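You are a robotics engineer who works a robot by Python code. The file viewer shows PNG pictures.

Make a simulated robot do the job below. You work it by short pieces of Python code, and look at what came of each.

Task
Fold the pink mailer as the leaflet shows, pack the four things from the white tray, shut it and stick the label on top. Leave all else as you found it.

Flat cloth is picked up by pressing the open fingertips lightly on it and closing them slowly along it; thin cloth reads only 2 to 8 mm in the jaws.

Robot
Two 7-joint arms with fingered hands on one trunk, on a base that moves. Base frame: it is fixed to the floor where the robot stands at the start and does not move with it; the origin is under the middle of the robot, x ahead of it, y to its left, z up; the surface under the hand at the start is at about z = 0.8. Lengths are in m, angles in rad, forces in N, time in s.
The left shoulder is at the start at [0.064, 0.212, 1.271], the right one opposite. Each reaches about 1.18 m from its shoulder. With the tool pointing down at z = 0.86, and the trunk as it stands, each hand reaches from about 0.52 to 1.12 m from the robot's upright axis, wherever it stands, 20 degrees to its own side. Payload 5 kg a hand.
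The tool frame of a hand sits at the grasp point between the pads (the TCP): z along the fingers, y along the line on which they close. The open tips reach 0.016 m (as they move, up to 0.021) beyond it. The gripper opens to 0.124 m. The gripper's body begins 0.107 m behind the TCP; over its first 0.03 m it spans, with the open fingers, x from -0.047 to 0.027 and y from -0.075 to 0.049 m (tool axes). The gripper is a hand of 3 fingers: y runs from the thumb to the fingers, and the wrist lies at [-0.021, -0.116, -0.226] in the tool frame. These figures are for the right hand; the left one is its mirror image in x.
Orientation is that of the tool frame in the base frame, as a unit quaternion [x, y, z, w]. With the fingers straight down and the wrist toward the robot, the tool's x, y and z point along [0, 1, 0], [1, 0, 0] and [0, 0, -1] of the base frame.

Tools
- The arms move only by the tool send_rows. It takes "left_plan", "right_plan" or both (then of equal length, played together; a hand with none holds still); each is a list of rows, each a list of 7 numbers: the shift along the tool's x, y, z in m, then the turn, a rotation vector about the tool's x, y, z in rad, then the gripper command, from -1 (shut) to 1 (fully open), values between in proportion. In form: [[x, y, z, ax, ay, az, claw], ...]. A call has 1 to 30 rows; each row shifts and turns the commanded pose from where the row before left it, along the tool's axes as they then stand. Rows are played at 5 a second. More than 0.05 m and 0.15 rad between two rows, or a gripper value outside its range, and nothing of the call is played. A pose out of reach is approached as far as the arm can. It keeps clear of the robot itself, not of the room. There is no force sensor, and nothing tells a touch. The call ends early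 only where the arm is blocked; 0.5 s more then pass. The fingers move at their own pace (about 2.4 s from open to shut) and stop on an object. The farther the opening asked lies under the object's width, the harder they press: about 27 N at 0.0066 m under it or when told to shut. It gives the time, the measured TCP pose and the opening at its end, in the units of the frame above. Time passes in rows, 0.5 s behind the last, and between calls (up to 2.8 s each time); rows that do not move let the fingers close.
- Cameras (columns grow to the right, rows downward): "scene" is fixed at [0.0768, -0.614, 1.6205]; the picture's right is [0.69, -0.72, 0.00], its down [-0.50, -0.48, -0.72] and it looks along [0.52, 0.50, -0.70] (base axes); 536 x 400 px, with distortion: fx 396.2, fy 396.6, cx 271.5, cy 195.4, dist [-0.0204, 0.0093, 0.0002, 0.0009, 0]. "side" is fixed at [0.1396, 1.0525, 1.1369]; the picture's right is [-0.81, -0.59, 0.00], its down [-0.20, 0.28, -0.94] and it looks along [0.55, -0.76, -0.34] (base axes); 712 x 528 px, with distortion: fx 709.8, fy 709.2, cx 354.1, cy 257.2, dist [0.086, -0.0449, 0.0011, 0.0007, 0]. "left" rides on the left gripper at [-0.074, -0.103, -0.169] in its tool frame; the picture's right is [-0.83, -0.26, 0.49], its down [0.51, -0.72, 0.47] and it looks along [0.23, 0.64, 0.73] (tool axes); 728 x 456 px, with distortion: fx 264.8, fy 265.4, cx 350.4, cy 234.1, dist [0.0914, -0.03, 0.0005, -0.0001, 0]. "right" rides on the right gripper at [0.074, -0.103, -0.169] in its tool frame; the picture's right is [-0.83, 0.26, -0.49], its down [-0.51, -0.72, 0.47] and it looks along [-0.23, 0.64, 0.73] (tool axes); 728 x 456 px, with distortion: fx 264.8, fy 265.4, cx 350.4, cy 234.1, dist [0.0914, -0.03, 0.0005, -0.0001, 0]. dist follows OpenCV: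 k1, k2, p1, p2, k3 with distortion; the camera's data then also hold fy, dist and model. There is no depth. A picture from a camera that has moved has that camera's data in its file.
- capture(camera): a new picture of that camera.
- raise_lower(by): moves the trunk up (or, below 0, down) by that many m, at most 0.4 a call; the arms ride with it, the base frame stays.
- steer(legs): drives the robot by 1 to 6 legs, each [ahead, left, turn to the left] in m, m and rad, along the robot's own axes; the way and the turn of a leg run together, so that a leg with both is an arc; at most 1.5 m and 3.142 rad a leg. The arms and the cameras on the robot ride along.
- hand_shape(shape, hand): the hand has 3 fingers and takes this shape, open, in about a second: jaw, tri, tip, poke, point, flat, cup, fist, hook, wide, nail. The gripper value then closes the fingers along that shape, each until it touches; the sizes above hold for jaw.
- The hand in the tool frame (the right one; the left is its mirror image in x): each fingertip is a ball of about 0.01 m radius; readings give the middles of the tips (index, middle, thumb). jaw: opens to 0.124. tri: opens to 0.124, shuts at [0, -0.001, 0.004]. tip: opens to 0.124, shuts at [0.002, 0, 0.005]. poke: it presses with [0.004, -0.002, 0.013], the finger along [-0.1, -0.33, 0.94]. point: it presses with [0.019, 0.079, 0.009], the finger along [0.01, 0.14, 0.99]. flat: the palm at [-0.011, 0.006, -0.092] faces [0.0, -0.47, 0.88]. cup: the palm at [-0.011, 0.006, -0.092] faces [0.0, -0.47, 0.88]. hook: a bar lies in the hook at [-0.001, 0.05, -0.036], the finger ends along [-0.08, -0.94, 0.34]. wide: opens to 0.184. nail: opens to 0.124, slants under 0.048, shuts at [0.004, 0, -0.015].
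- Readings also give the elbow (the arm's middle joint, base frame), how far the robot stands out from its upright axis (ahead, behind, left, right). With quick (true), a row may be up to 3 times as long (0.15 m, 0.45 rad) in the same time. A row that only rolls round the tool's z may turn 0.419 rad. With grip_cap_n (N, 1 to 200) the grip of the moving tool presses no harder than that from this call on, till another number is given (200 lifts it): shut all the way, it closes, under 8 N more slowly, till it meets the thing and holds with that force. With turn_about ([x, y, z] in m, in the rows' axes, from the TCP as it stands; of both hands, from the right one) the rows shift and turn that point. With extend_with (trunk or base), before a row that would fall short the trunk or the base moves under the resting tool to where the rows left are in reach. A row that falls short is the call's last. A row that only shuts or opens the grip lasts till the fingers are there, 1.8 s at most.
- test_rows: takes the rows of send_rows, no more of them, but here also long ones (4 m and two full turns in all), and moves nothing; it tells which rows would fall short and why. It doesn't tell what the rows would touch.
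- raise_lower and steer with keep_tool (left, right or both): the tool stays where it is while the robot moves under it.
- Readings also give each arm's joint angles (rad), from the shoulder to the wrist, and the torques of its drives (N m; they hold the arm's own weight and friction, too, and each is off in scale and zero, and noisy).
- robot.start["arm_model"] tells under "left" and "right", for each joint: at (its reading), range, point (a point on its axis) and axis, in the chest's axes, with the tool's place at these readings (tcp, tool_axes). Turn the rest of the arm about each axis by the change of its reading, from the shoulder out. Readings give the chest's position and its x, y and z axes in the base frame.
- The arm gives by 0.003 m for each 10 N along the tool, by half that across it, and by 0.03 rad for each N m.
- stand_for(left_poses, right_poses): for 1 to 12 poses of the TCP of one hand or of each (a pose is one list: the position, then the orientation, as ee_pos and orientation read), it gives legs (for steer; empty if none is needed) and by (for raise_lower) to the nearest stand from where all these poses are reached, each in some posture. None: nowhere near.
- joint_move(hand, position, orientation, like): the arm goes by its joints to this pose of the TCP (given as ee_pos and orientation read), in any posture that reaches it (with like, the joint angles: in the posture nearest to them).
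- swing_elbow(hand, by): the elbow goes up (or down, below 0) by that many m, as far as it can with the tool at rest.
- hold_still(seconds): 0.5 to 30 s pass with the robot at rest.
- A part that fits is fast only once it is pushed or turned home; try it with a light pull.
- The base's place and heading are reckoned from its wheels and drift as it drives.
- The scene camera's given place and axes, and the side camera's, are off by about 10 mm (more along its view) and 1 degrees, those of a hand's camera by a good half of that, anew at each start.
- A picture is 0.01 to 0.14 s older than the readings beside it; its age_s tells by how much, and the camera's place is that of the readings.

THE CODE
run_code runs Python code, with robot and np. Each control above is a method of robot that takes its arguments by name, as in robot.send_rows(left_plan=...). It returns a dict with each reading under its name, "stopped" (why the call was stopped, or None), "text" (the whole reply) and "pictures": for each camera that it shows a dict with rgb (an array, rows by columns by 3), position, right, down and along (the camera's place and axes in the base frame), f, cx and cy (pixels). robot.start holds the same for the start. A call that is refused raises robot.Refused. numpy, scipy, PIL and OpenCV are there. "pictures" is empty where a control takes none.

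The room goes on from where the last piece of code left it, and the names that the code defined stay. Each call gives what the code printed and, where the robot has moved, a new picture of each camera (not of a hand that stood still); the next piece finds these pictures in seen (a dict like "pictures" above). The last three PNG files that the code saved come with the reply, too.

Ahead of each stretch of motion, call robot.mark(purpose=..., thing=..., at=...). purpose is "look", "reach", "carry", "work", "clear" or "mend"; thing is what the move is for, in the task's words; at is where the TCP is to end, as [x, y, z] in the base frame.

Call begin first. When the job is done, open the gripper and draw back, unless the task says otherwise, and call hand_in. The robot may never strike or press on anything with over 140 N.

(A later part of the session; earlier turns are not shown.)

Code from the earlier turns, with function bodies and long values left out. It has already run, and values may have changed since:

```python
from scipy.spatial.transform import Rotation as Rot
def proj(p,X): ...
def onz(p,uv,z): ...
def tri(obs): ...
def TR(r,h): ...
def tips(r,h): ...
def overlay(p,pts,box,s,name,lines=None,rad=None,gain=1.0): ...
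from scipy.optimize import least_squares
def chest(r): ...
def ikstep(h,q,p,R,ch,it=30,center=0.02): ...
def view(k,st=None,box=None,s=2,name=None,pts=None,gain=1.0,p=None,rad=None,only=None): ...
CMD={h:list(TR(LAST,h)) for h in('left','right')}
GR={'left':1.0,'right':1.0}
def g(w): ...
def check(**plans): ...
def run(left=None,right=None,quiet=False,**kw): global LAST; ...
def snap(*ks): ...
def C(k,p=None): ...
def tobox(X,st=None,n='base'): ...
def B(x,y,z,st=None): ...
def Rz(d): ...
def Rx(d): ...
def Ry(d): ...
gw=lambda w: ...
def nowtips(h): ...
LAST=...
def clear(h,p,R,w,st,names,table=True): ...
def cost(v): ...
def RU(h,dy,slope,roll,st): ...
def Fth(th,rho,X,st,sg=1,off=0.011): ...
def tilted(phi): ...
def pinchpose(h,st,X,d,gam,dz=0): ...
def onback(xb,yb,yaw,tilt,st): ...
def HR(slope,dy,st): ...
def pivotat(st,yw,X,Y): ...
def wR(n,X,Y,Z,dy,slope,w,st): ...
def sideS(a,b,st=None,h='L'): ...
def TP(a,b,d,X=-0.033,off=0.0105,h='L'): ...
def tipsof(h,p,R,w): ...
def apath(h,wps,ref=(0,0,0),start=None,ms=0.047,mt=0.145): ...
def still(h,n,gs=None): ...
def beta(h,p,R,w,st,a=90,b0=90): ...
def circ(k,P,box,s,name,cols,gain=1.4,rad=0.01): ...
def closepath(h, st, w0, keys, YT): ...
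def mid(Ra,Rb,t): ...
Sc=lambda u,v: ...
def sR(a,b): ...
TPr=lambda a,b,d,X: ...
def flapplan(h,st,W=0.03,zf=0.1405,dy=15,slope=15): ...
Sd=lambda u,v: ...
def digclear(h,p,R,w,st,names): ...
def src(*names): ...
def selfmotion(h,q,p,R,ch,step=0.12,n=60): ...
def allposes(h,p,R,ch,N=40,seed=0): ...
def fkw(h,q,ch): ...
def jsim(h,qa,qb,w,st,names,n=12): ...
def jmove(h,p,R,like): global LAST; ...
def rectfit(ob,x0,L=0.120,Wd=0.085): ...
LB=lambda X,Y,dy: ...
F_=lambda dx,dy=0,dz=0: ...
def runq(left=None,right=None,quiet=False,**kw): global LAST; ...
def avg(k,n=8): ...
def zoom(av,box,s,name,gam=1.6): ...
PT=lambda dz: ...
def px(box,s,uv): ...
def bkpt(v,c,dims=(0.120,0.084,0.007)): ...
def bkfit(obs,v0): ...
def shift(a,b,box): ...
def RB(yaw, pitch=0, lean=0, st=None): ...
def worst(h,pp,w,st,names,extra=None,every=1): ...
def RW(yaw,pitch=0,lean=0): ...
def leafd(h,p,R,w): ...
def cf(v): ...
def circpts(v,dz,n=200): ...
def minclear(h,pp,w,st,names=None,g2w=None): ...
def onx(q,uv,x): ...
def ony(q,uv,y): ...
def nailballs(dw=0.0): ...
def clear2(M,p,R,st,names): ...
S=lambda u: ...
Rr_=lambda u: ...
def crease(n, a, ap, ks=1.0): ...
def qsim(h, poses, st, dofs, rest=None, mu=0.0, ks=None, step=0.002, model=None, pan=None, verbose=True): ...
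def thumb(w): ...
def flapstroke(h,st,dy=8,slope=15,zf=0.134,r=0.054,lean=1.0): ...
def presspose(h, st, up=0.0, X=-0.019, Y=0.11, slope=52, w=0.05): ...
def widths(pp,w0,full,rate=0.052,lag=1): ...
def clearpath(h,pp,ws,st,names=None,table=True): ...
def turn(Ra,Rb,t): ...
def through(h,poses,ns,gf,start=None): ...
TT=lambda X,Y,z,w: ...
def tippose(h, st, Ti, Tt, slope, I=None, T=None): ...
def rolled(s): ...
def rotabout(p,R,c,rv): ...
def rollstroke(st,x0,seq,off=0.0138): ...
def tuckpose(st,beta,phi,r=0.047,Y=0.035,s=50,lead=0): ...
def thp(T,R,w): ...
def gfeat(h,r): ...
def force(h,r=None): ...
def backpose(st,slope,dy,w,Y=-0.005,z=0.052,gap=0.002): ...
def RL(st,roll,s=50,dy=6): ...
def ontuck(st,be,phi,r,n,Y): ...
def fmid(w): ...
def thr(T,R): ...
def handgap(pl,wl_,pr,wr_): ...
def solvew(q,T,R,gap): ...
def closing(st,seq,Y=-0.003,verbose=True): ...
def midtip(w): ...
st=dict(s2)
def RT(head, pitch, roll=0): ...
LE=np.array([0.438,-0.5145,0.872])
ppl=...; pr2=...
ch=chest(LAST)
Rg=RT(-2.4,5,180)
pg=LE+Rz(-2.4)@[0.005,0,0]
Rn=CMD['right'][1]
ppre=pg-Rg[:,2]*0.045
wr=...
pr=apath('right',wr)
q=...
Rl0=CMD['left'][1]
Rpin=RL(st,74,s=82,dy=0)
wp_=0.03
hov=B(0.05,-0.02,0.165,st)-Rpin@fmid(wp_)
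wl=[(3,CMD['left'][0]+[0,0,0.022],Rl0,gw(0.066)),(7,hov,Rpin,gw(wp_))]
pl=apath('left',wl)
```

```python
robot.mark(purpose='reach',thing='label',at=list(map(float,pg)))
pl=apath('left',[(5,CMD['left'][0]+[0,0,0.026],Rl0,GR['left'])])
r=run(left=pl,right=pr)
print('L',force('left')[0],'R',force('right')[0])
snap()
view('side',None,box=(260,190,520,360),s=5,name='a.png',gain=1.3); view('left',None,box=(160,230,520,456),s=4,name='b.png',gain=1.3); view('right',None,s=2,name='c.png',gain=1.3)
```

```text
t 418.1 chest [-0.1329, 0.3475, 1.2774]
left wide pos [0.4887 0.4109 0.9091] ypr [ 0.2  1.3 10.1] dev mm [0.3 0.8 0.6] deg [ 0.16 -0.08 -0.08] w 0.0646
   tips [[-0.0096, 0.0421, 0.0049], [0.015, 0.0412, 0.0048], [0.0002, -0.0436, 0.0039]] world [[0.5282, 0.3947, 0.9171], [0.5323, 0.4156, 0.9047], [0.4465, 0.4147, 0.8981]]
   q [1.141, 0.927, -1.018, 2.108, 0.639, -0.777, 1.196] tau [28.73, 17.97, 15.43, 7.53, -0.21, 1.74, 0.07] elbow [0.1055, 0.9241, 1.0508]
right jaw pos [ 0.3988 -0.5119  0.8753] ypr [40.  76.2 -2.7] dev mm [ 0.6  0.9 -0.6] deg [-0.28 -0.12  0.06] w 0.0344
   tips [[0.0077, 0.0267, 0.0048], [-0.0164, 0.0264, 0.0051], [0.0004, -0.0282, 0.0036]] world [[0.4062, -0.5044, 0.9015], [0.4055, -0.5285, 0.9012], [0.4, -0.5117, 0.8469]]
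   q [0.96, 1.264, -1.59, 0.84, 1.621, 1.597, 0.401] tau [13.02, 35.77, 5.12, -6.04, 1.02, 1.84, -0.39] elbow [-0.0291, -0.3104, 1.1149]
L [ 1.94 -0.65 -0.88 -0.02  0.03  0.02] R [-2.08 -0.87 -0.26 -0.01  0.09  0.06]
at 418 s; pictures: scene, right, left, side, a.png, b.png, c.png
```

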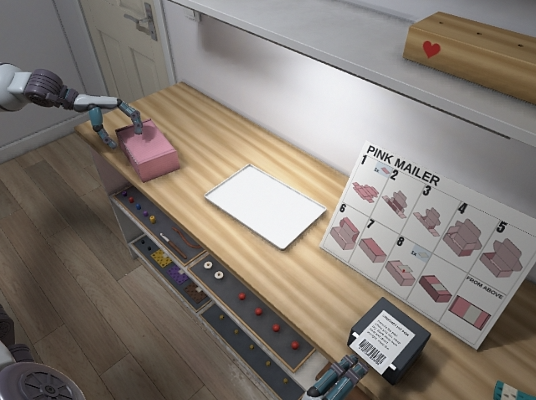

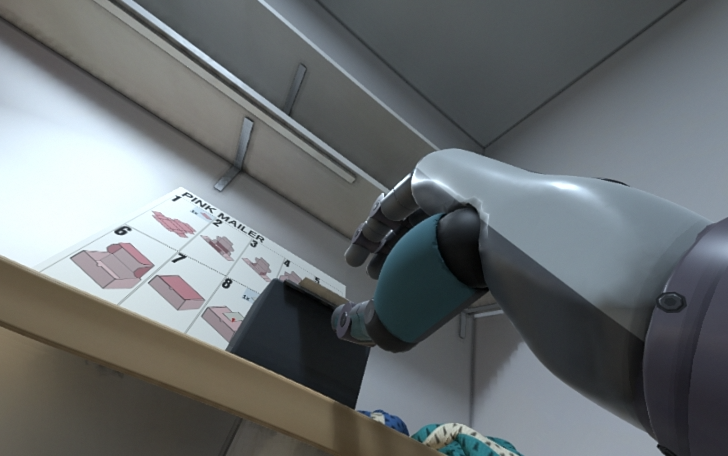

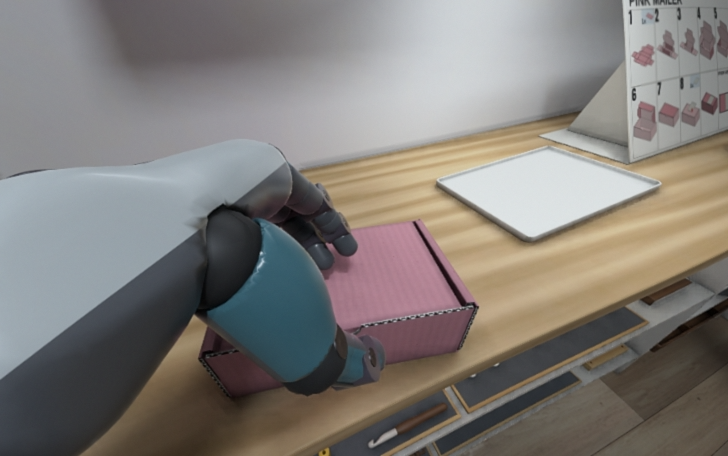

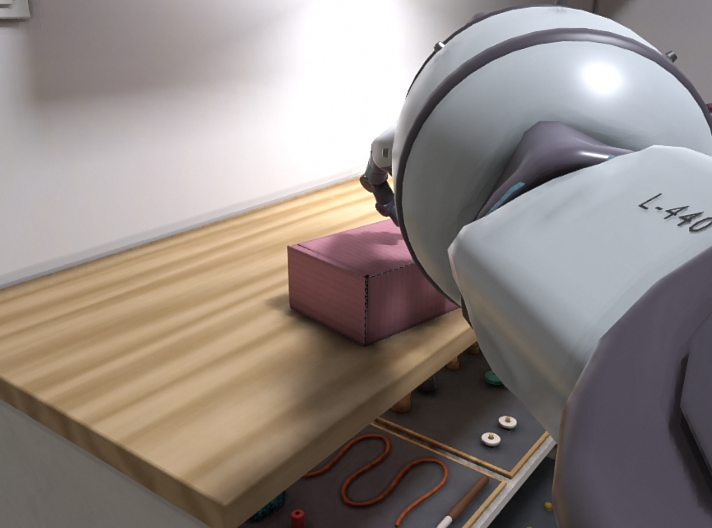

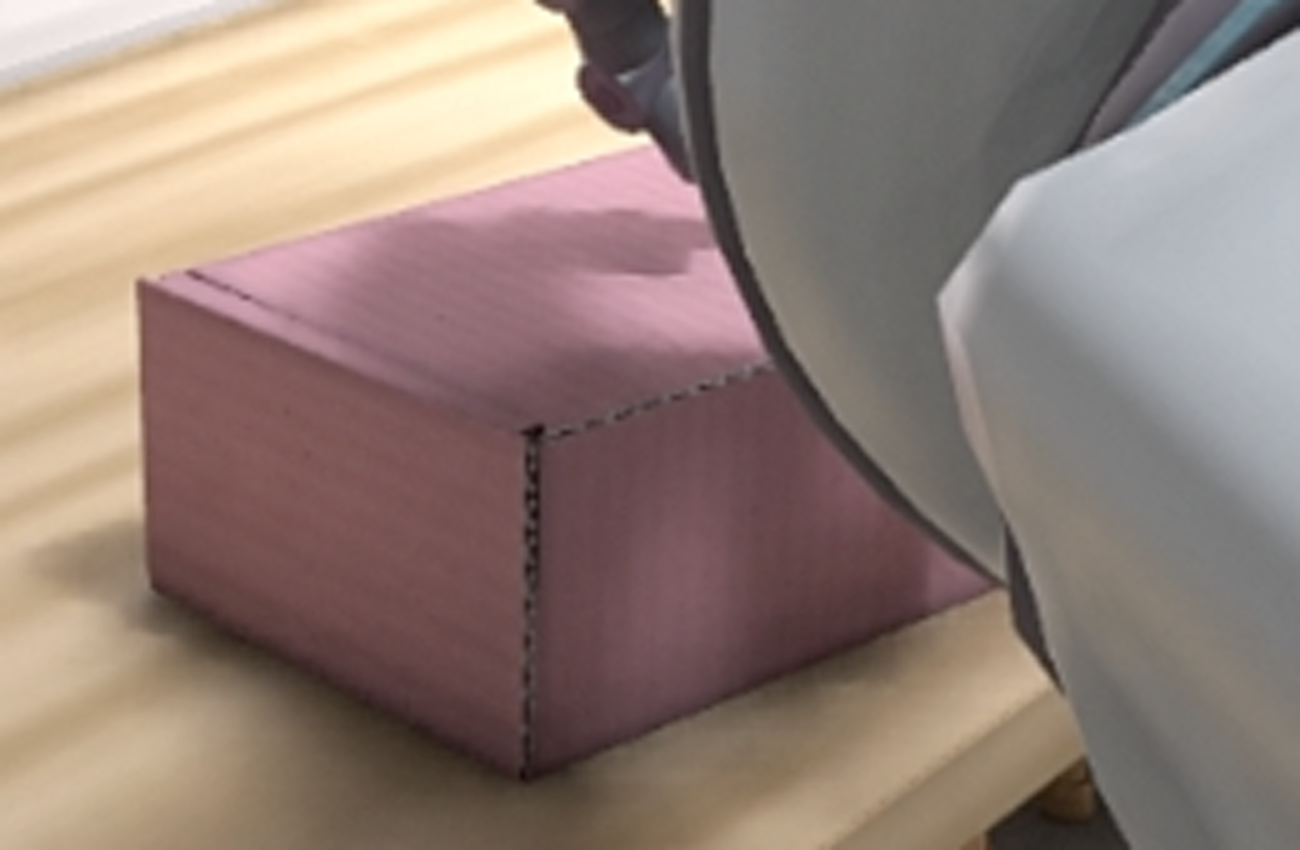

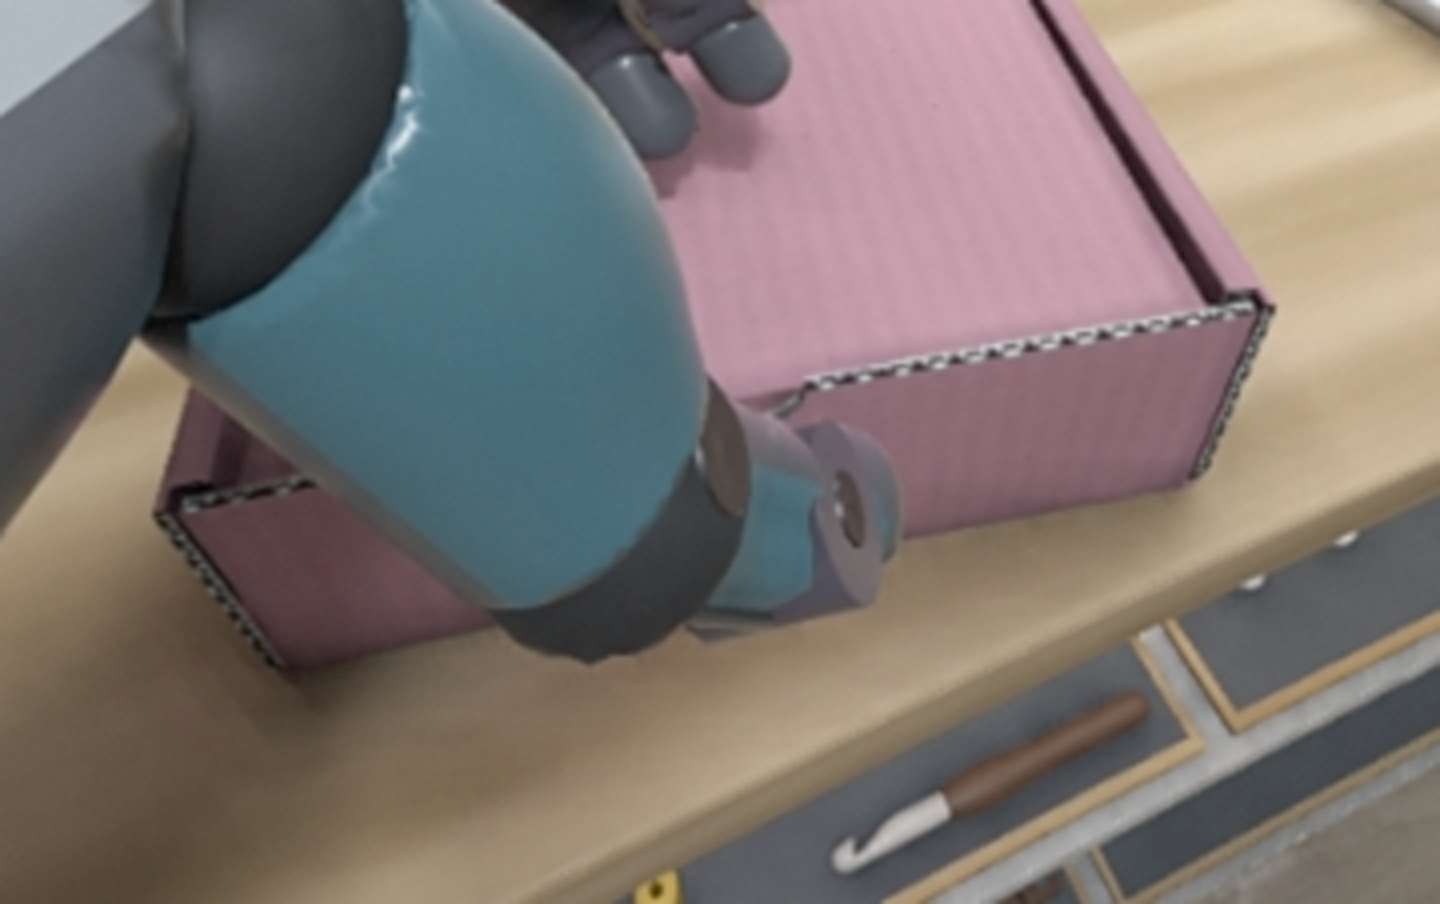

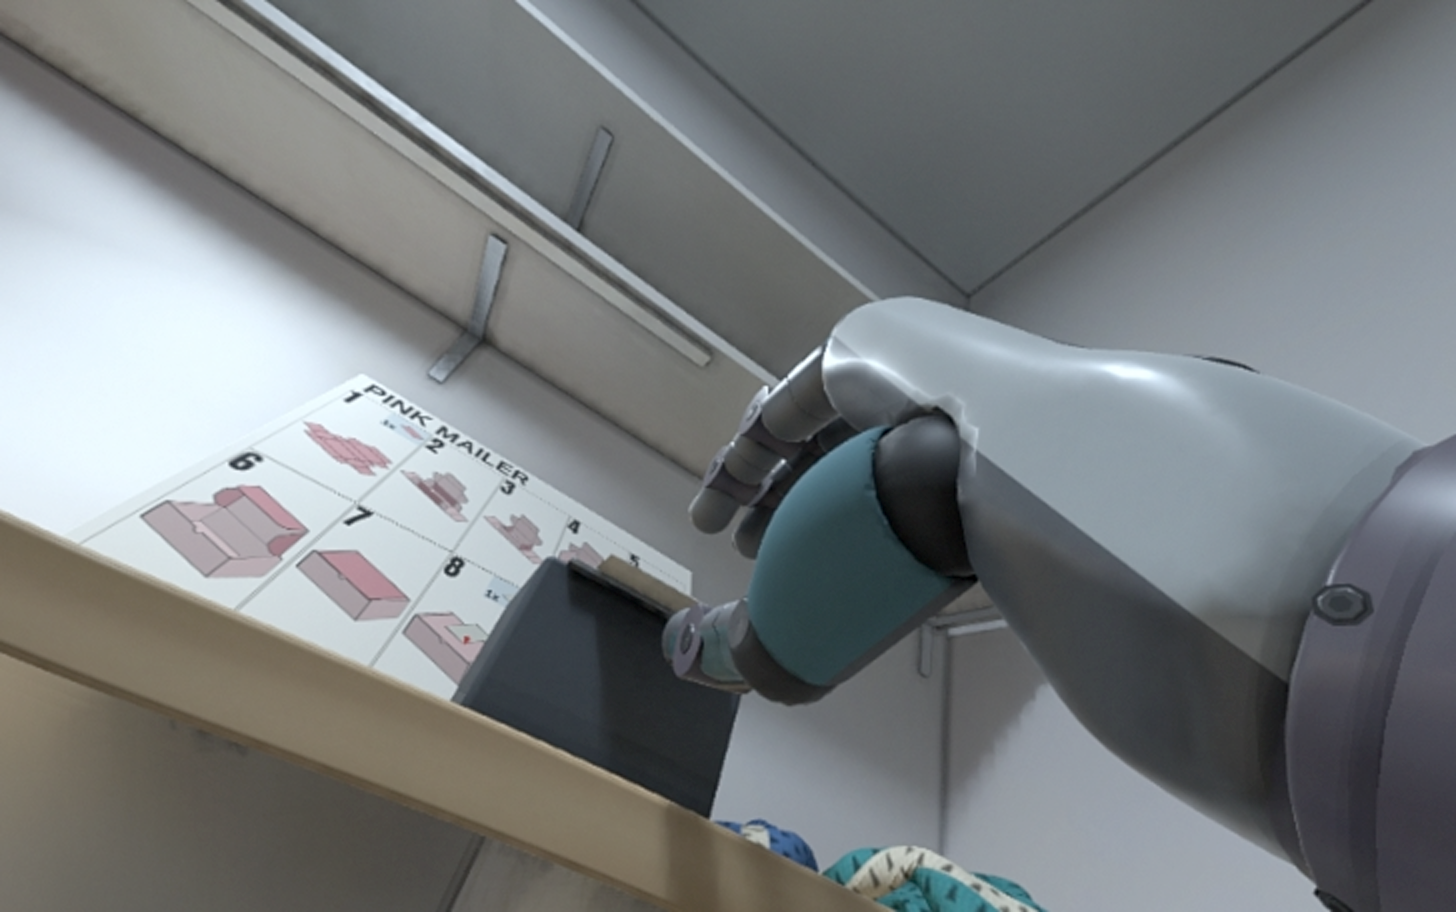

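```python
ar=avg('right',6); asn=avg('scene',6)
zoom(ar,(265,260,375,340),11,'a.png',1.7)
q=C('scene'); q['rgb']=asn.astype(np.uint8)
overlay(q,tips(LAST,'right'),(305,300,425,400),10,'b.png',rad=0.01)
```

```text
at 418 s; pictures: a.png, b.png
```

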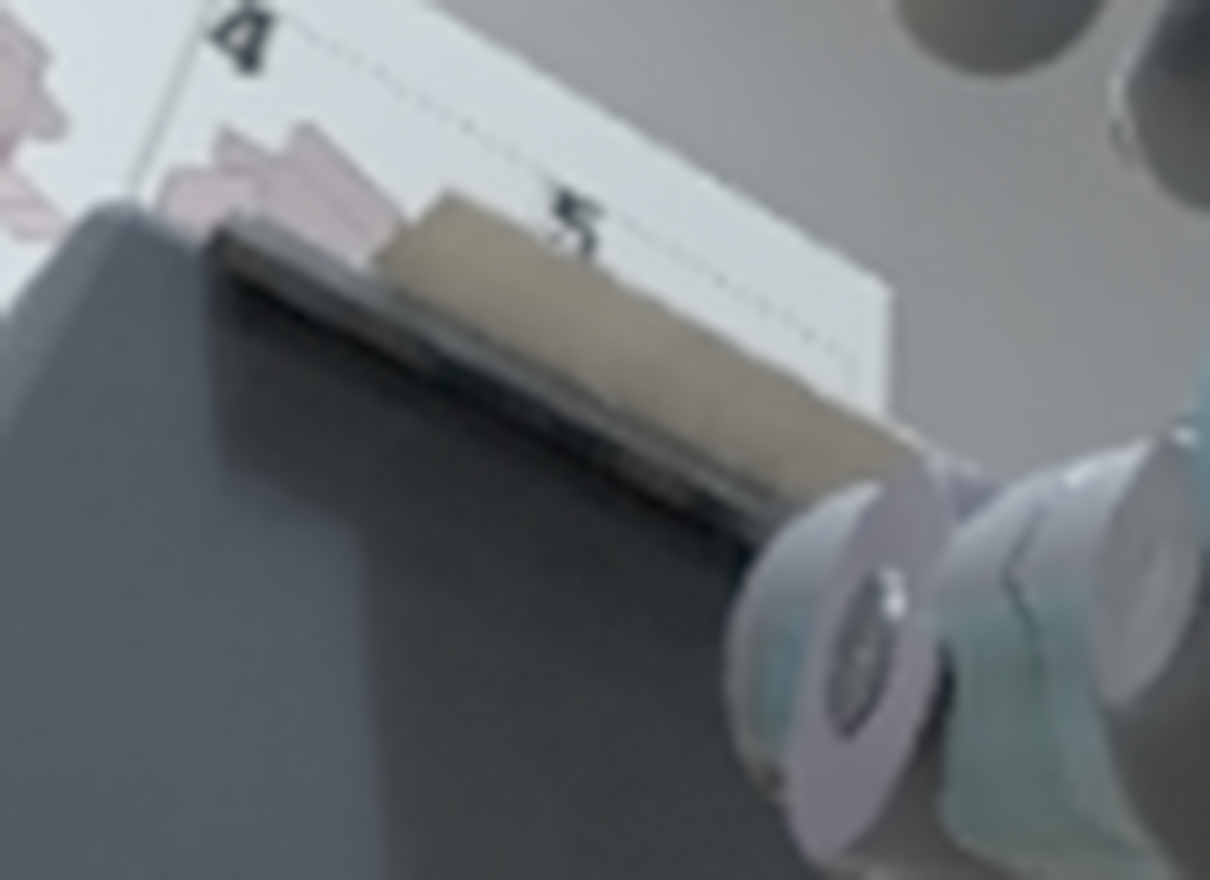

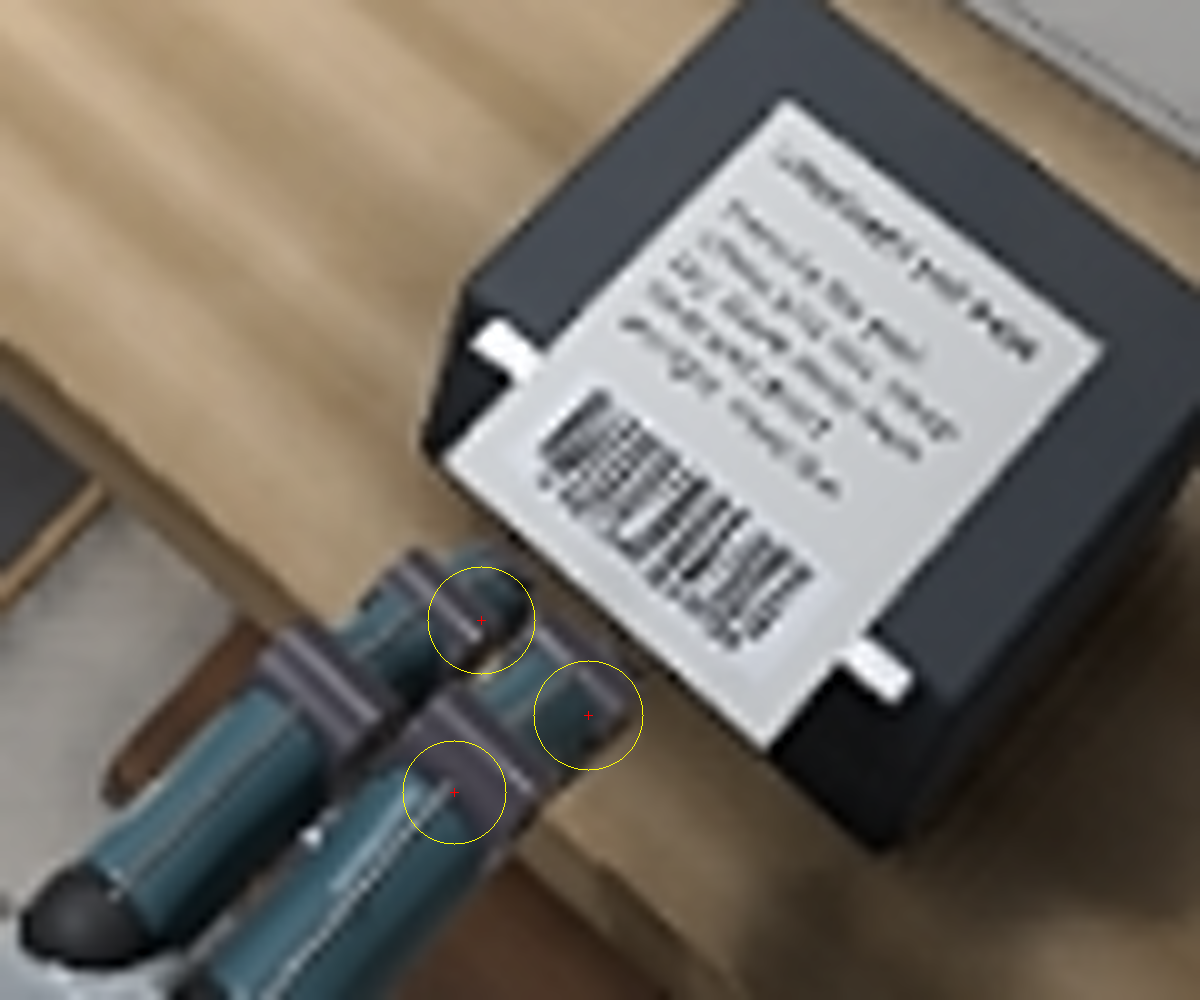

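```python
cr=C('right'); cs=C('scene'); br=(265,260,375,340); bs=(305,300,425,400)
for d in ((0,0),(0.4,2.3)):
    for nm,ur,us in (('label NL',(452,188),(443,461)),('bar L',(232,213),(472,343)),('disp TL',(120,198),(463,290))):
        X,e=tri([(cr,px(br,11,ur)),(cs,px(bs,10,us)+d)]); print(d,nm,np.round(X,4),np.round(e,2))
        if nm=='label NL': zl=X[2]
    Lc=np.array([onz(cs,px(bs,10,u)+d,zl)[0] for u in [(443,461),(766,752),(1108,345),(786,96)]]); print(np.round(Lc,4),np.round(np.linalg.norm(Lc-np.roll(Lc,1,0),axis=1),4))
    print(np.round((proj(cr,np.array([Lc[0],Lc[0]*0.5+Lc[1]*0.5,Lc[0]*0.2+Lc[1]*0.8,Lc[0]*0.8+Lc[3]*0.2]))-br[:2]+0.5)*11))
```

```text
(0, 0) label NL [ 0.4376 -0.4781  0.8768] [1.43 0.7 ]
(0, 0) bar L [ 0.4622 -0.4675  0.8757] [1.2 0.6]
(0, 0) disp TL [ 0.4705 -0.4595  0.8753] [1.28 0.64]
[[ 0.4379 -0.4769  0.8768]
 [ 0.4334 -0.5532  0.8768]
 [ 0.5488 -0.5586  0.8768]
 [ 0.5521 -0.4819  0.8768]] [0.1143 0.0765 0.1155 0.0768]
[[ 426.  172.]
 [ 827.  389.]
 [1055.  513.]
 [ 338.  248.]]
(0.4, 2.3) label NL [ 0.4354 -0.4794  0.8755] [0.6  0.29]
(0.4, 2.3) bar L [ 0.4597 -0.4689  0.8744] [0.71 0.36]
(0.4, 2.3) disp TL [ 0.4679 -0.461   0.874 ] [0.59 0.29]
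[[ 0.4353 -0.4799  0.8755]
 [ 0.431  -0.5559  0.8755]
 [ 0.5458 -0.5616  0.8755]
 [ 0.5489 -0.4852  0.8755]] [0.1137 0.0761 0.1149 0.0764]
[[ 464.  196.]
 [ 865.  413.]
 [1092.  538.]
 [ 374.  271.]]
at 418 s; pictures: none, as the robot has not moved
```

```python
LE=np.array([0.4332,-0.5177,0.8755]); Rg=RT(-3,3,180); pg=LE+Rz(-3)@[0.0042,0,0]+[-0.0005,-0.0008,0.0008]
robot.mark(purpose='reach',thing='label',at=list(map(float,pg)))
pr=apath('right',[(4,pg,Rg,g(0.016))])+[(pg,Rg,-1.0)]
r=run(right=pr,grip_cap_n=12)
print('R',force('right')[0], nowtips('right'))
snap()
view('scene',None,box=(305,290,435,400),s=8,name='a.png'); view('right',None,box=(200,180,460,400),s=4,name='b.png',gain=1.6)
```

```text
t 420.6 chest [-0.1329, 0.3476, 1.2774]
left wide pos [0.4887 0.4111 0.909 ] ypr [ 0.1  1.2 10. ] dev mm [0.3 1.  0.5] deg [ 0.08 -0.02 -0.19] w 0.0646
   tips [[-0.0096, 0.0421, 0.0049], [0.015, 0.0412, 0.0048], [0.0002, -0.0436, 0.0039]] world [[0.5282, 0.3949, 0.917], [0.5323, 0.4157, 0.9045], [0.4465, 0.415, 0.898]]
   q [1.141, 0.927, -1.018, 2.108, 0.641, -0.775, 1.196] tau [29.17, 18.19, 15.67, 8.27, -0.28, 1.73, 0.05] elbow [0.1055, 0.9241, 1.0508]
right jaw pos [ 0.436  -0.518   0.8782] ypr [39.  77.8 -3.9] dev mm [-0.9  0.7  1.9] deg [-0.03 -0.08 -0.27] w 0.0
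   tips [[0.0076, 0.0059, 0.0056], [-0.0156, 0.0076, 0.0043], [-0.0005, -0.0107, 0.0035]] world [[0.4423, -0.5107, 0.8838], [0.4398, -0.5338, 0.8856], [0.4389, -0.5187, 0.8673]]
   q [0.993, 1.178, -1.553, 0.705, 1.607, 1.562, 0.443] tau [16.5, 33.72, 4.54, -5.63, 0.86, 1.47, -0.23] elbow [-0.0021, -0.2918, 1.0876]
R [-0.6  -0.66 -0.93  0.08  0.13  0.13] [[ 0.442 -0.51   0.882]
 [ 0.441 -0.534  0.883]
 [ 0.44  -0.518  0.865]]
at 421 s; pictures: scene, right, side, a.png, b.png
```

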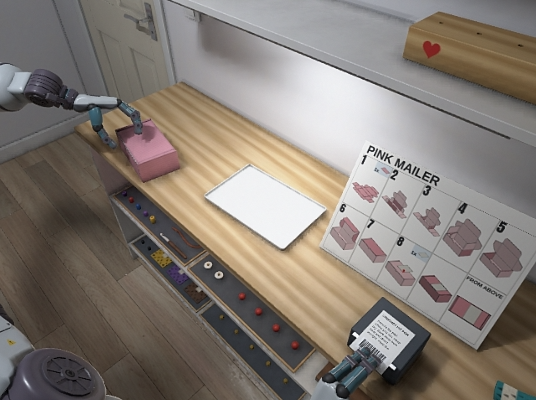

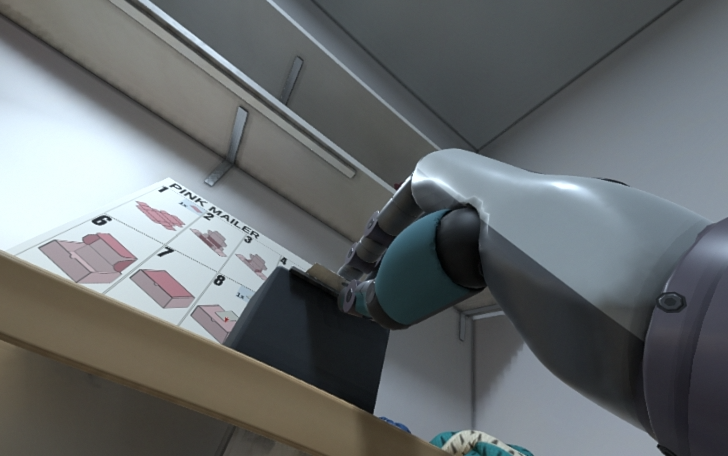

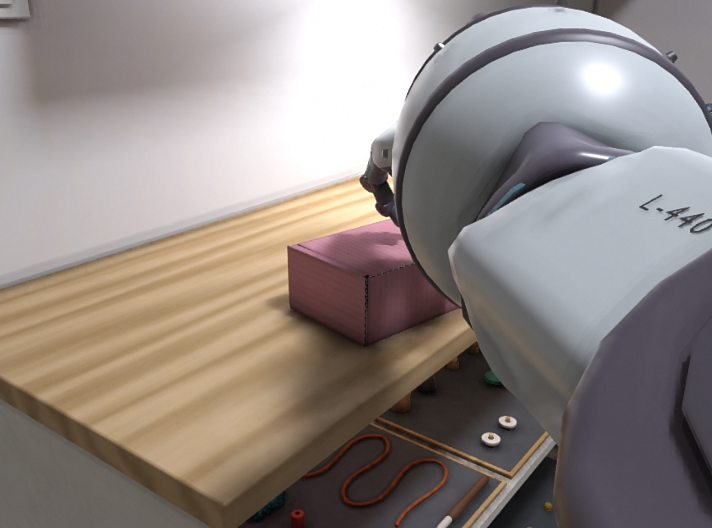

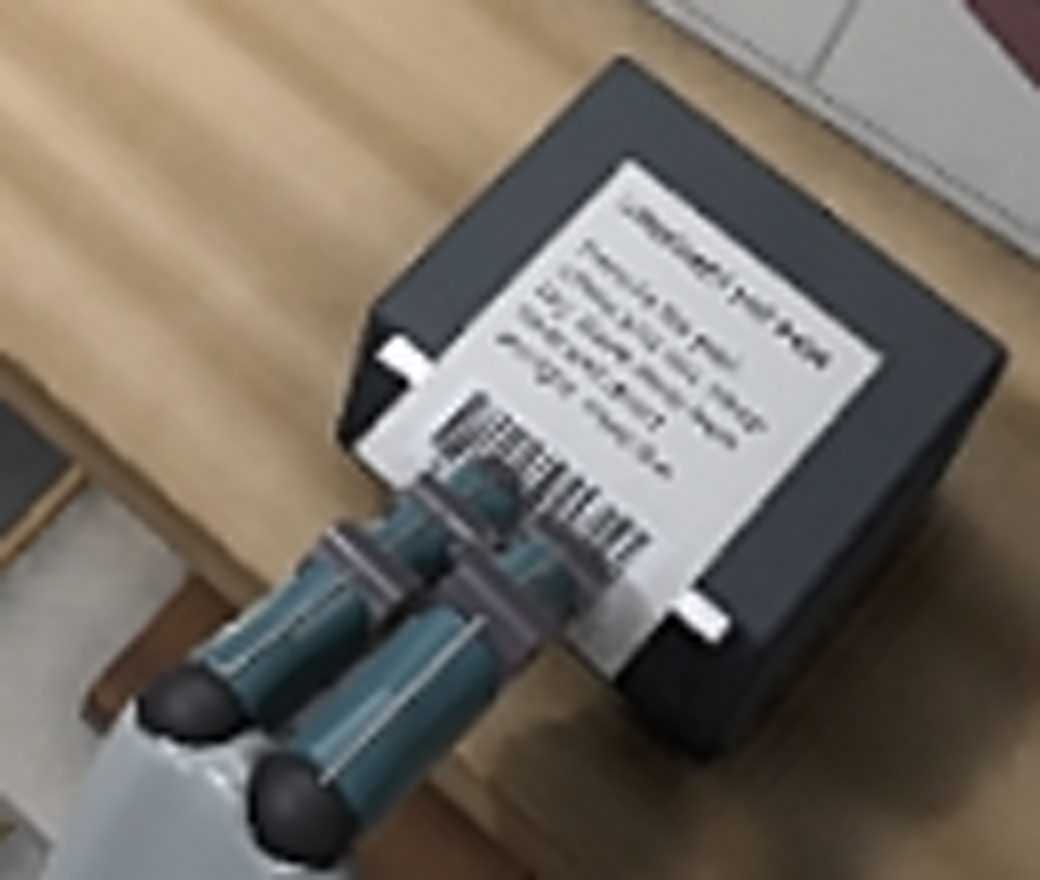

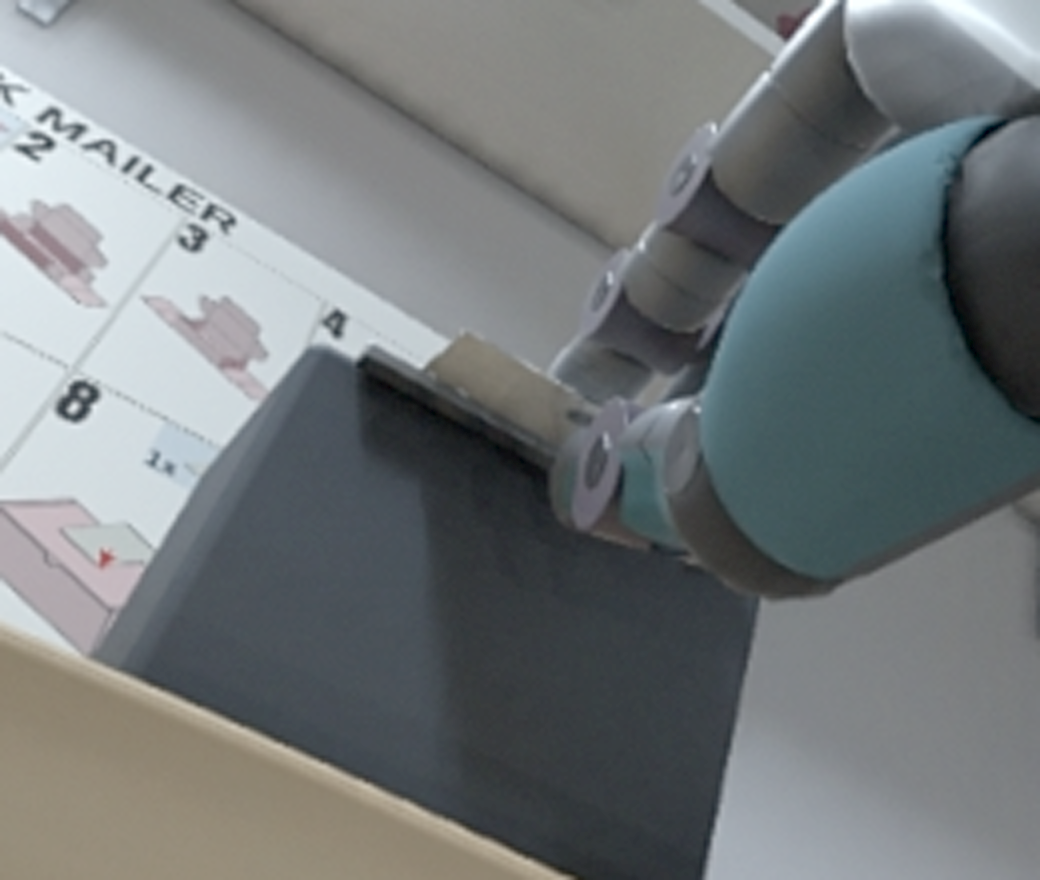

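```python
robot.mark(purpose='carry',thing='label',at=list(map(float,ppl)))
pr=apath('right',[(5,pg+Rz(-3)@[-0.032,0,0.016],Rg,-1.0)])
r=run(right=pr)
print('R',force('right')[0], nowtips('right'))
snap()
view('scene',None,box=(295,290,435,400),s=8,name='a.png'); view('right',None,box=(200,180,460,400),s=4,name='b.png',gain=1.6)
```

```text
t 422.1 chest [-0.1342, 0.3483, 1.2804]
left wide pos [0.4887 0.411  0.9089] ypr [ 0.1  1.2 10. ] dev mm [0.3 0.9 0.4] deg [ 0.08 -0.02 -0.19] w 0.0646
   tips [[-0.0096, 0.0421, 0.0049], [0.015, 0.0412, 0.0048], [0.0002, -0.0436, 0.0039]] world [[0.5282, 0.3948, 0.9169], [0.5323, 0.4156, 0.9044], [0.4465, 0.4149, 0.8979]]
   q [1.138, 0.925, -1.019, 2.105, 0.639, -0.773, 1.196] tau [28.9, 18.84, 16.04, 9.02, -0.34, 1.72, -0.06] elbow [0.1067, 0.9242, 1.0502]
right jaw pos [ 0.4031 -0.515   0.8926] ypr [39.3 77.6 -3.8] dev mm [-1.8  2.   0.3] deg [-0.08  0.1   0.02] w 0.0
   tips [[0.0079, 0.0041, 0.005], [-0.0156, 0.0076, 0.0043], [-0.0002, -0.0102, 0.0027]] world [[0.4087, -0.5074, 0.8964], [0.407, -0.5308, 0.9], [0.4052, -0.5153, 0.8823]]
   q [0.979, 1.272, -1.592, 0.852, 1.635, 1.604, 0.394] tau [15.01, 34.73, 4.76, -5.49, 0.93, 1.73, -0.29] elbow [-0.0268, -0.3085, 1.1238]
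R [-0.84 -0.51 -0.27  0.06  0.09  0.07] [[ 0.41  -0.509  0.897]
 [ 0.409 -0.532  0.899]
 [ 0.407 -0.516  0.882]]
at 422 s; pictures: scene, right, side, a.png, b.png
```

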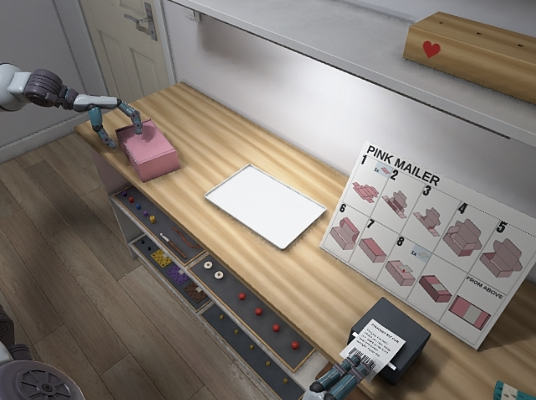

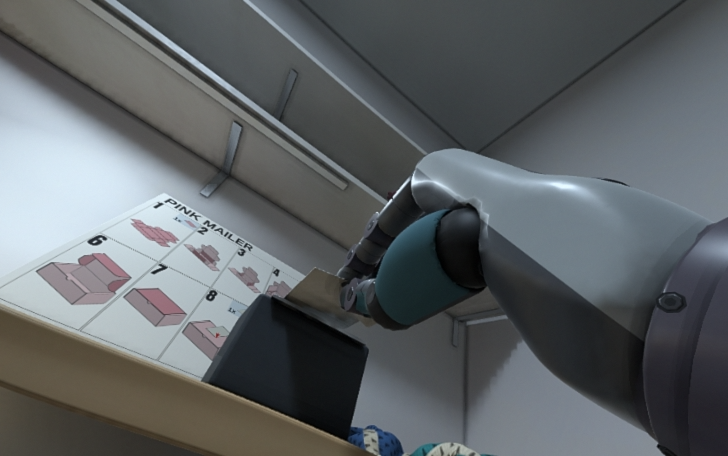

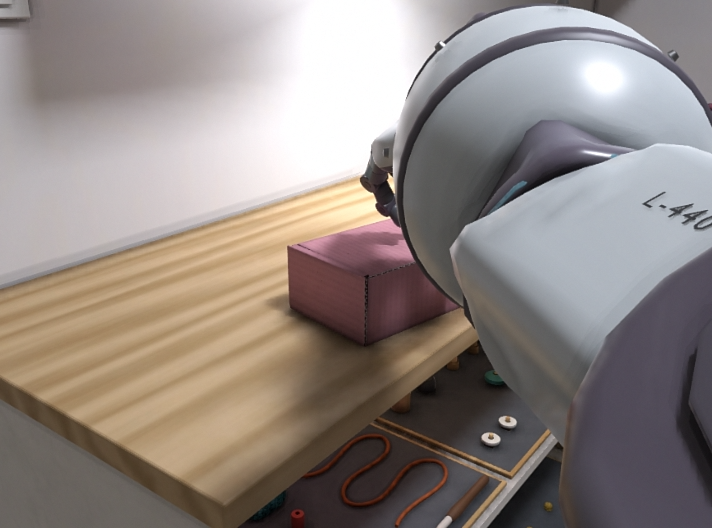

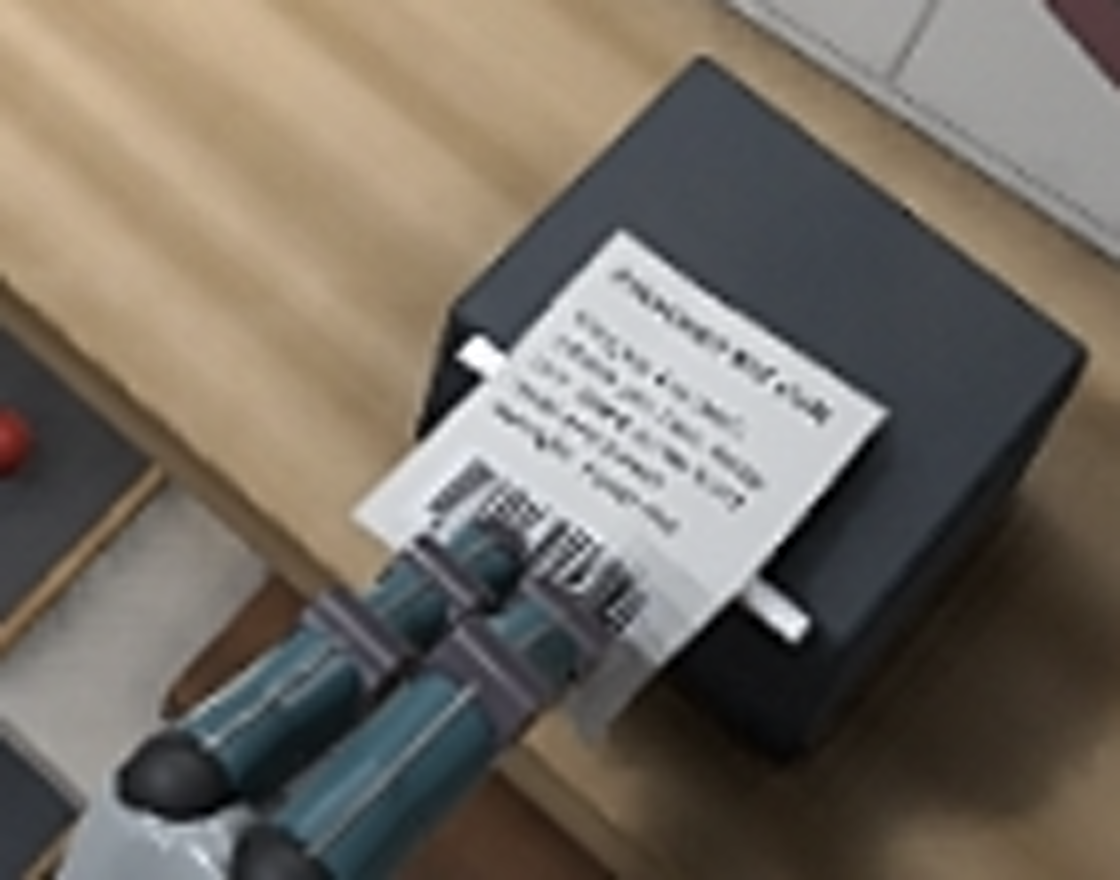

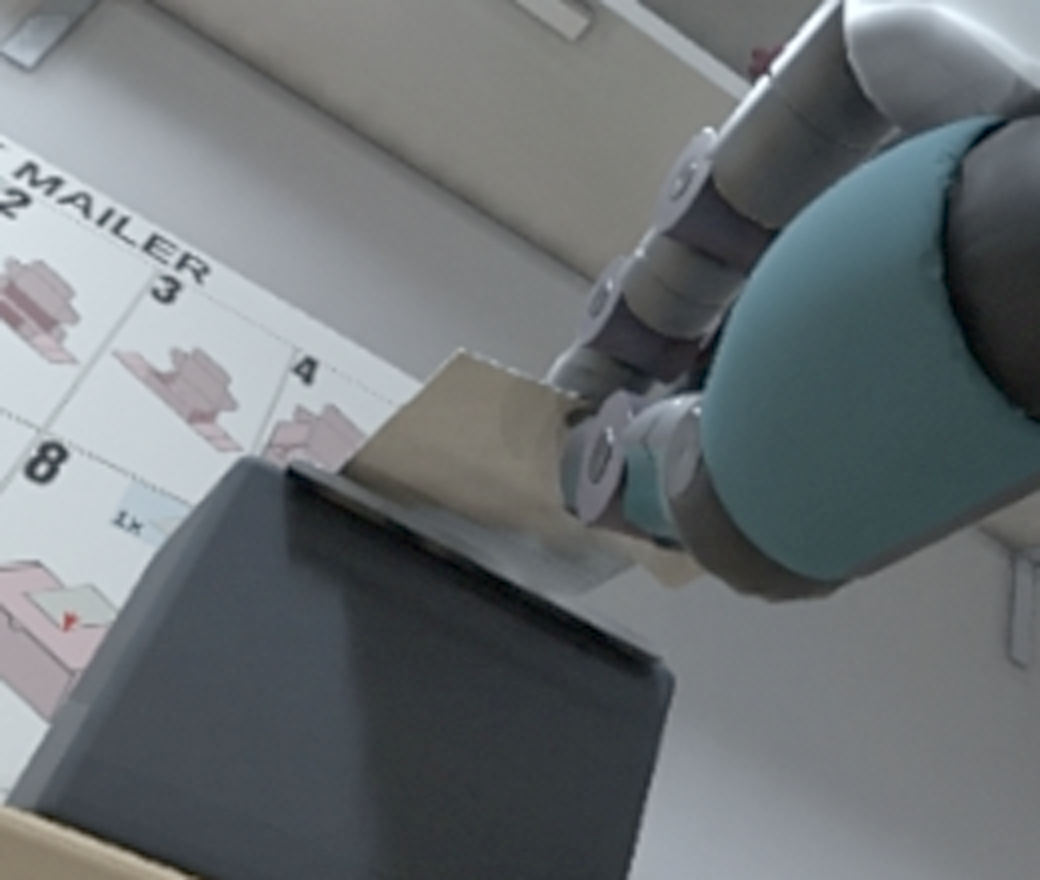

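```python
LW,LL=0.0762,0.1143
LC=np.array([[0,LW/2,0],[0,-LW/2,0],[LL,-LW/2,0],[LL,LW/2,0]])   # NL, NR, FR, FL
def labfit(obs,p0,R0,prior=None):
    def f(v):
        R=Rot.from_rotvec(v[3:]).as_matrix()@R0; out=[]
        for c,i,uv,wt in obs:
            if np.ndim(i)==0: out+=list((proj(c,v[:3]+R@LC[i])[0]-uv)*wt)
            else:
                E=proj(c,v[:3]+np.linspace(LC[i[0]],LC[i[1]],41)@R.T); j=np.linalg.norm(E-uv,axis=1).argmin(); j=min(j,39); d=E[j+1]-E[j]; d/=np.linalg.norm(d)
                out.append(((uv-E[j])@[d[1],-d[0]])*wt)
        if prior: out+=list(prior(v[:3],R))
        return np.array(out)
    s=least_squares(f,np.r_[p0,0,0,0]+1e-6,x_scale=[.001]*3+[.01]*3); print('res',np.round(s.fun,1).tolist())
    return s.x[:3],Rot.from_rotvec(s.x[3:]).as_matrix()@R0
cr=C('right'); cs=C('scene'); bs=(295,290,435,400); br=(200,180,460,400); d=np.array([0.4,2.3])
obs=[(cs,i,px(bs,8,u)+d,1) for i,u in enumerate([(350,517),(593,745),(893,410),(620,226)])]+[(cr,0,px(br,4,(461,347)),1),(cr,(0,3),px(br,4,(345,468)),1),(cr,(0,1),px(br,4,(560,388)),1)]
lp,lR=labfit(obs,[0.40,-0.515,0.89],Rz(-3))
p,R=TR(LAST,'right'); print(np.round(lp,4),np.round(Rot.from_matrix(lR).as_euler('ZYX',degrees=True),1),np.round(lp+LC@lR.T,4))
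LHp,LHR=R.T@(lp-p),R.T@lR; print('in hand',np.round(LHp,4),np.round(LHR,3)); print('tips in label',np.round((nowtips('right')-lp)@lR,4))
```

```text
res [-1.6, 0.5, 1.5, -0.3, 0.1, 0.8, 1.1, 0.5, -0.1, 0.3, 1.0, -0.2]
[ 0.3984 -0.5132  0.8912] [-3.5  2.8 -8.5] [[ 0.4004 -0.4756  0.8856]
 [ 0.3964 -0.5509  0.8968]
 [ 0.5103 -0.5578  0.8913]
 [ 0.5143 -0.4825  0.8801]]
in hand [ 0.0015 -0.0017 -0.0047] [[-0.008  0.989  0.146]
 [ 0.006 -0.146  0.989]
 [ 1.     0.009 -0.005]]
tips in label [[ 0.0111  0.0039  0.007 ]
 [ 0.0114 -0.0191  0.0056]
 [ 0.0092 -0.0009 -0.009 ]]
at 422 s; pictures: scene, side
```

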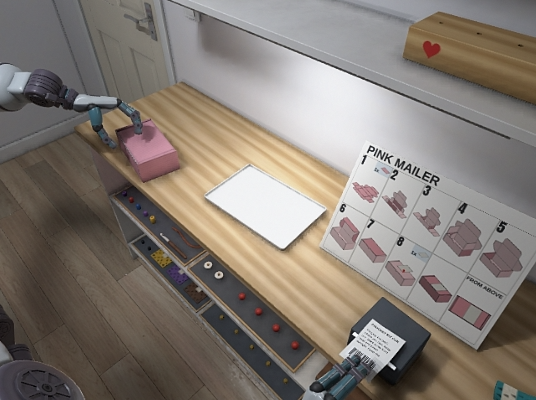

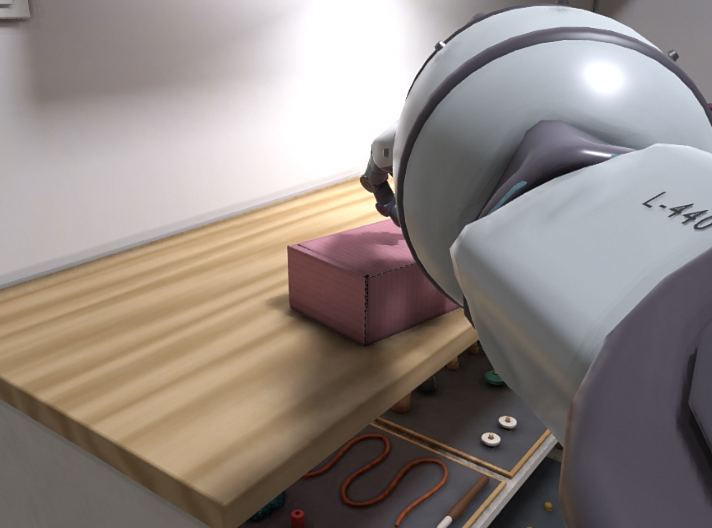

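```python
def labpose(st,Xfar,Yc,zfar,pitch,yaw=0,roll=0):
    # hand pose that puts the middle of the label's far edge at the box point
    RLb=Rz(st['yaw']+yaw)@Ry(pitch)@Rx(roll); near=B(Xfar,Yc,zfar,st)-RLb@[LL,0,0]
    R=RLb@LHR.T; return near-R@LHp,R,near,RLb
ph,Rh,_,_=labpose(st,0.052,-0.02,0.098,15)
pe,Re,nr,RLb=labpose(st,0.058,-0.02,0.076,15)
print(np.round(tobox(nr,st),4),clear('right',pe,Re,0.0,st,['lid','front']),np.round(tobox(pe+Re@thumb(0),st),4))
Rn=CMD['right'][1]
wr=[(4,CMD['right'][0]+[-0.012,0.045,0.035],turn(Rn,Rh,0.05),-1),(10,[0.42,-0.07,0.965],turn(Rn,Rh,0.5),-1),(8,[0.465,0.27,0.96],turn(Rn,Rh,0.92),-1),(5,ph,Rh,-1)]
pr=apath('right',wr); print(len(pr))
Rpin=RL(st,74,s=84,dy=0); hov=B(0.05,-0.02,0.15,st)-Rpin@fmid(0.026)
pl=apath('left',[(4,CMD['left'][0]+[0.02,0,0.035],turn(Rl0,Rpin,0.25),gw(0.055)),(7,hov,Rpin,gw(0.026))])
ws=[(q[2]+1)*0.092 for q in pl]
pl=[(CMD['left'][0],CMD['left'][1],GR['left'])]*6+pl; ws=[0.066]*6+ws
print(clearpath('left',pl,ws,st)); print(clearpath('right',pr,[0]*len(pr),st)); print(handgap(pl,ws,pr,0.0))
for p,R,_ in pr[::3]+pr[-1:]:
    Lw=p+(LHp+LC@LHR.T)@R.T; print(np.round(p,3),'label zmin %.3f'%Lw[:,2].min(),'wrist',np.round(p+R@[-0.021,-0.116,-0.226],2))
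check(left=pl,right=pr+[(pe,Re,-1)])
```

```text
[-0.0524 -0.02    0.1048] {'lid': (0.0087, 't2'), 'front': (0.0046, 't2'), 'table': (0.0741, 't1')} [-0.0465 -0.0201  0.0934]
29
['lid/m2 20', 'lid/m2 20', 'lid/m2 20', 'lid/m2 20', 'lid/m2 20', 'lid/m2 20', 'lid/m2 27', 'lid/m2 36', 'lid/m2 45', 'lid/m2 51', 'lid/m2 54', 'lid/m2 56', 'lid/m2 58', 'lid/m2 59', 'lid/m2 61', 'lid/m2 62', 'lid/m2 63']
['table/t2 78', 'table/t2 89', 'table/t2 100', 'table/t2 108', 'table/t2 113', 'table/t1 118', 'table/t1 122', 'table/t1 126', 'table/t1 129', 'table/t1 132', 'table/t1 135', 'table/t1 137', 'table/t1 138', 'table/t1 139', 'table/t1 139', 'table/t1 138', 'table/t1 137', 'table/t1 137', 'table/t1 136', 'table/t1 135', 'table/t1 134', 'sideR/t1 109', 'sideR/t1 83', 'sideR/t1 65', 'sideR/t1 54', 'front/t1 47', 'front/t2 39', 'front/t2 31', 'front/t2 27']
[0.84  0.829 0.817 0.801 0.781 0.754 0.724 0.69  0.654 0.616 0.575 0.533
 0.493 0.455 0.415 0.372 0.331 0.296 0.261 0.229 0.2   0.164 0.132 0.103
 0.077 0.053 0.038 0.036 0.038]
[ 0.402 -0.51   0.899] label zmin 0.887 wrist [ 0.17 -0.52  0.8 ]
[ 0.393 -0.472  0.927] label zmin 0.914 wrist [ 0.16 -0.48  0.83]
[ 0.396 -0.396  0.943] label zmin 0.928 wrist [ 0.16 -0.4   0.84]
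[ 0.403 -0.279  0.955] label zmin 0.939 wrist [ 0.17 -0.27  0.86]
[ 0.413 -0.15   0.963] label zmin 0.944 wrist [ 0.17 -0.13  0.88]
[ 0.424 -0.032  0.965] label zmin 0.943 wrist [ 0.18 -0.01  0.89]
[0.438 0.089 0.964] label zmin 0.940 wrist [0.2  0.12 0.89]
[0.455 0.205 0.962] label zmin 0.935 wrist [0.21 0.25 0.9 ]
[0.47  0.3   0.956] label zmin 0.928 wrist [0.23 0.35 0.9 ]
[0.486 0.378 0.933] label zmin 0.903 wrist [0.24 0.43 0.88]
[0.488 0.39  0.928] label zmin 0.899 wrist [0.24 0.44 0.87]
left rows 30 max step 0.014 turn 0.084 ik err 0.0000 margin 0.41 elbow [0.29 0.8  1.17] q [ 1.73  0.59 -1.36  1.7   1.14 -1.36  0.92]
right rows 30 max step 0.044 turn 0.017 ik err 0.0000 margin 0.33 elbow [0.02 0.06 0.82] q [ 0.68  0.22 -1.02  1.79  1.56  1.32 -1.48]
every row is in reach
left fingertips at the last pose, as now bent (base frame): [[0.605, 0.353, 0.946], [0.61, 0.377, 0.944], [0.528, 0.38, 0.97]]
right fingertips at the last pose, as now bent (base frame): [[0.502, 0.395, 0.91], [0.497, 0.372, 0.909], [0.495, 0.391, 0.895]]
at 422 s; pictures: scene, side
```

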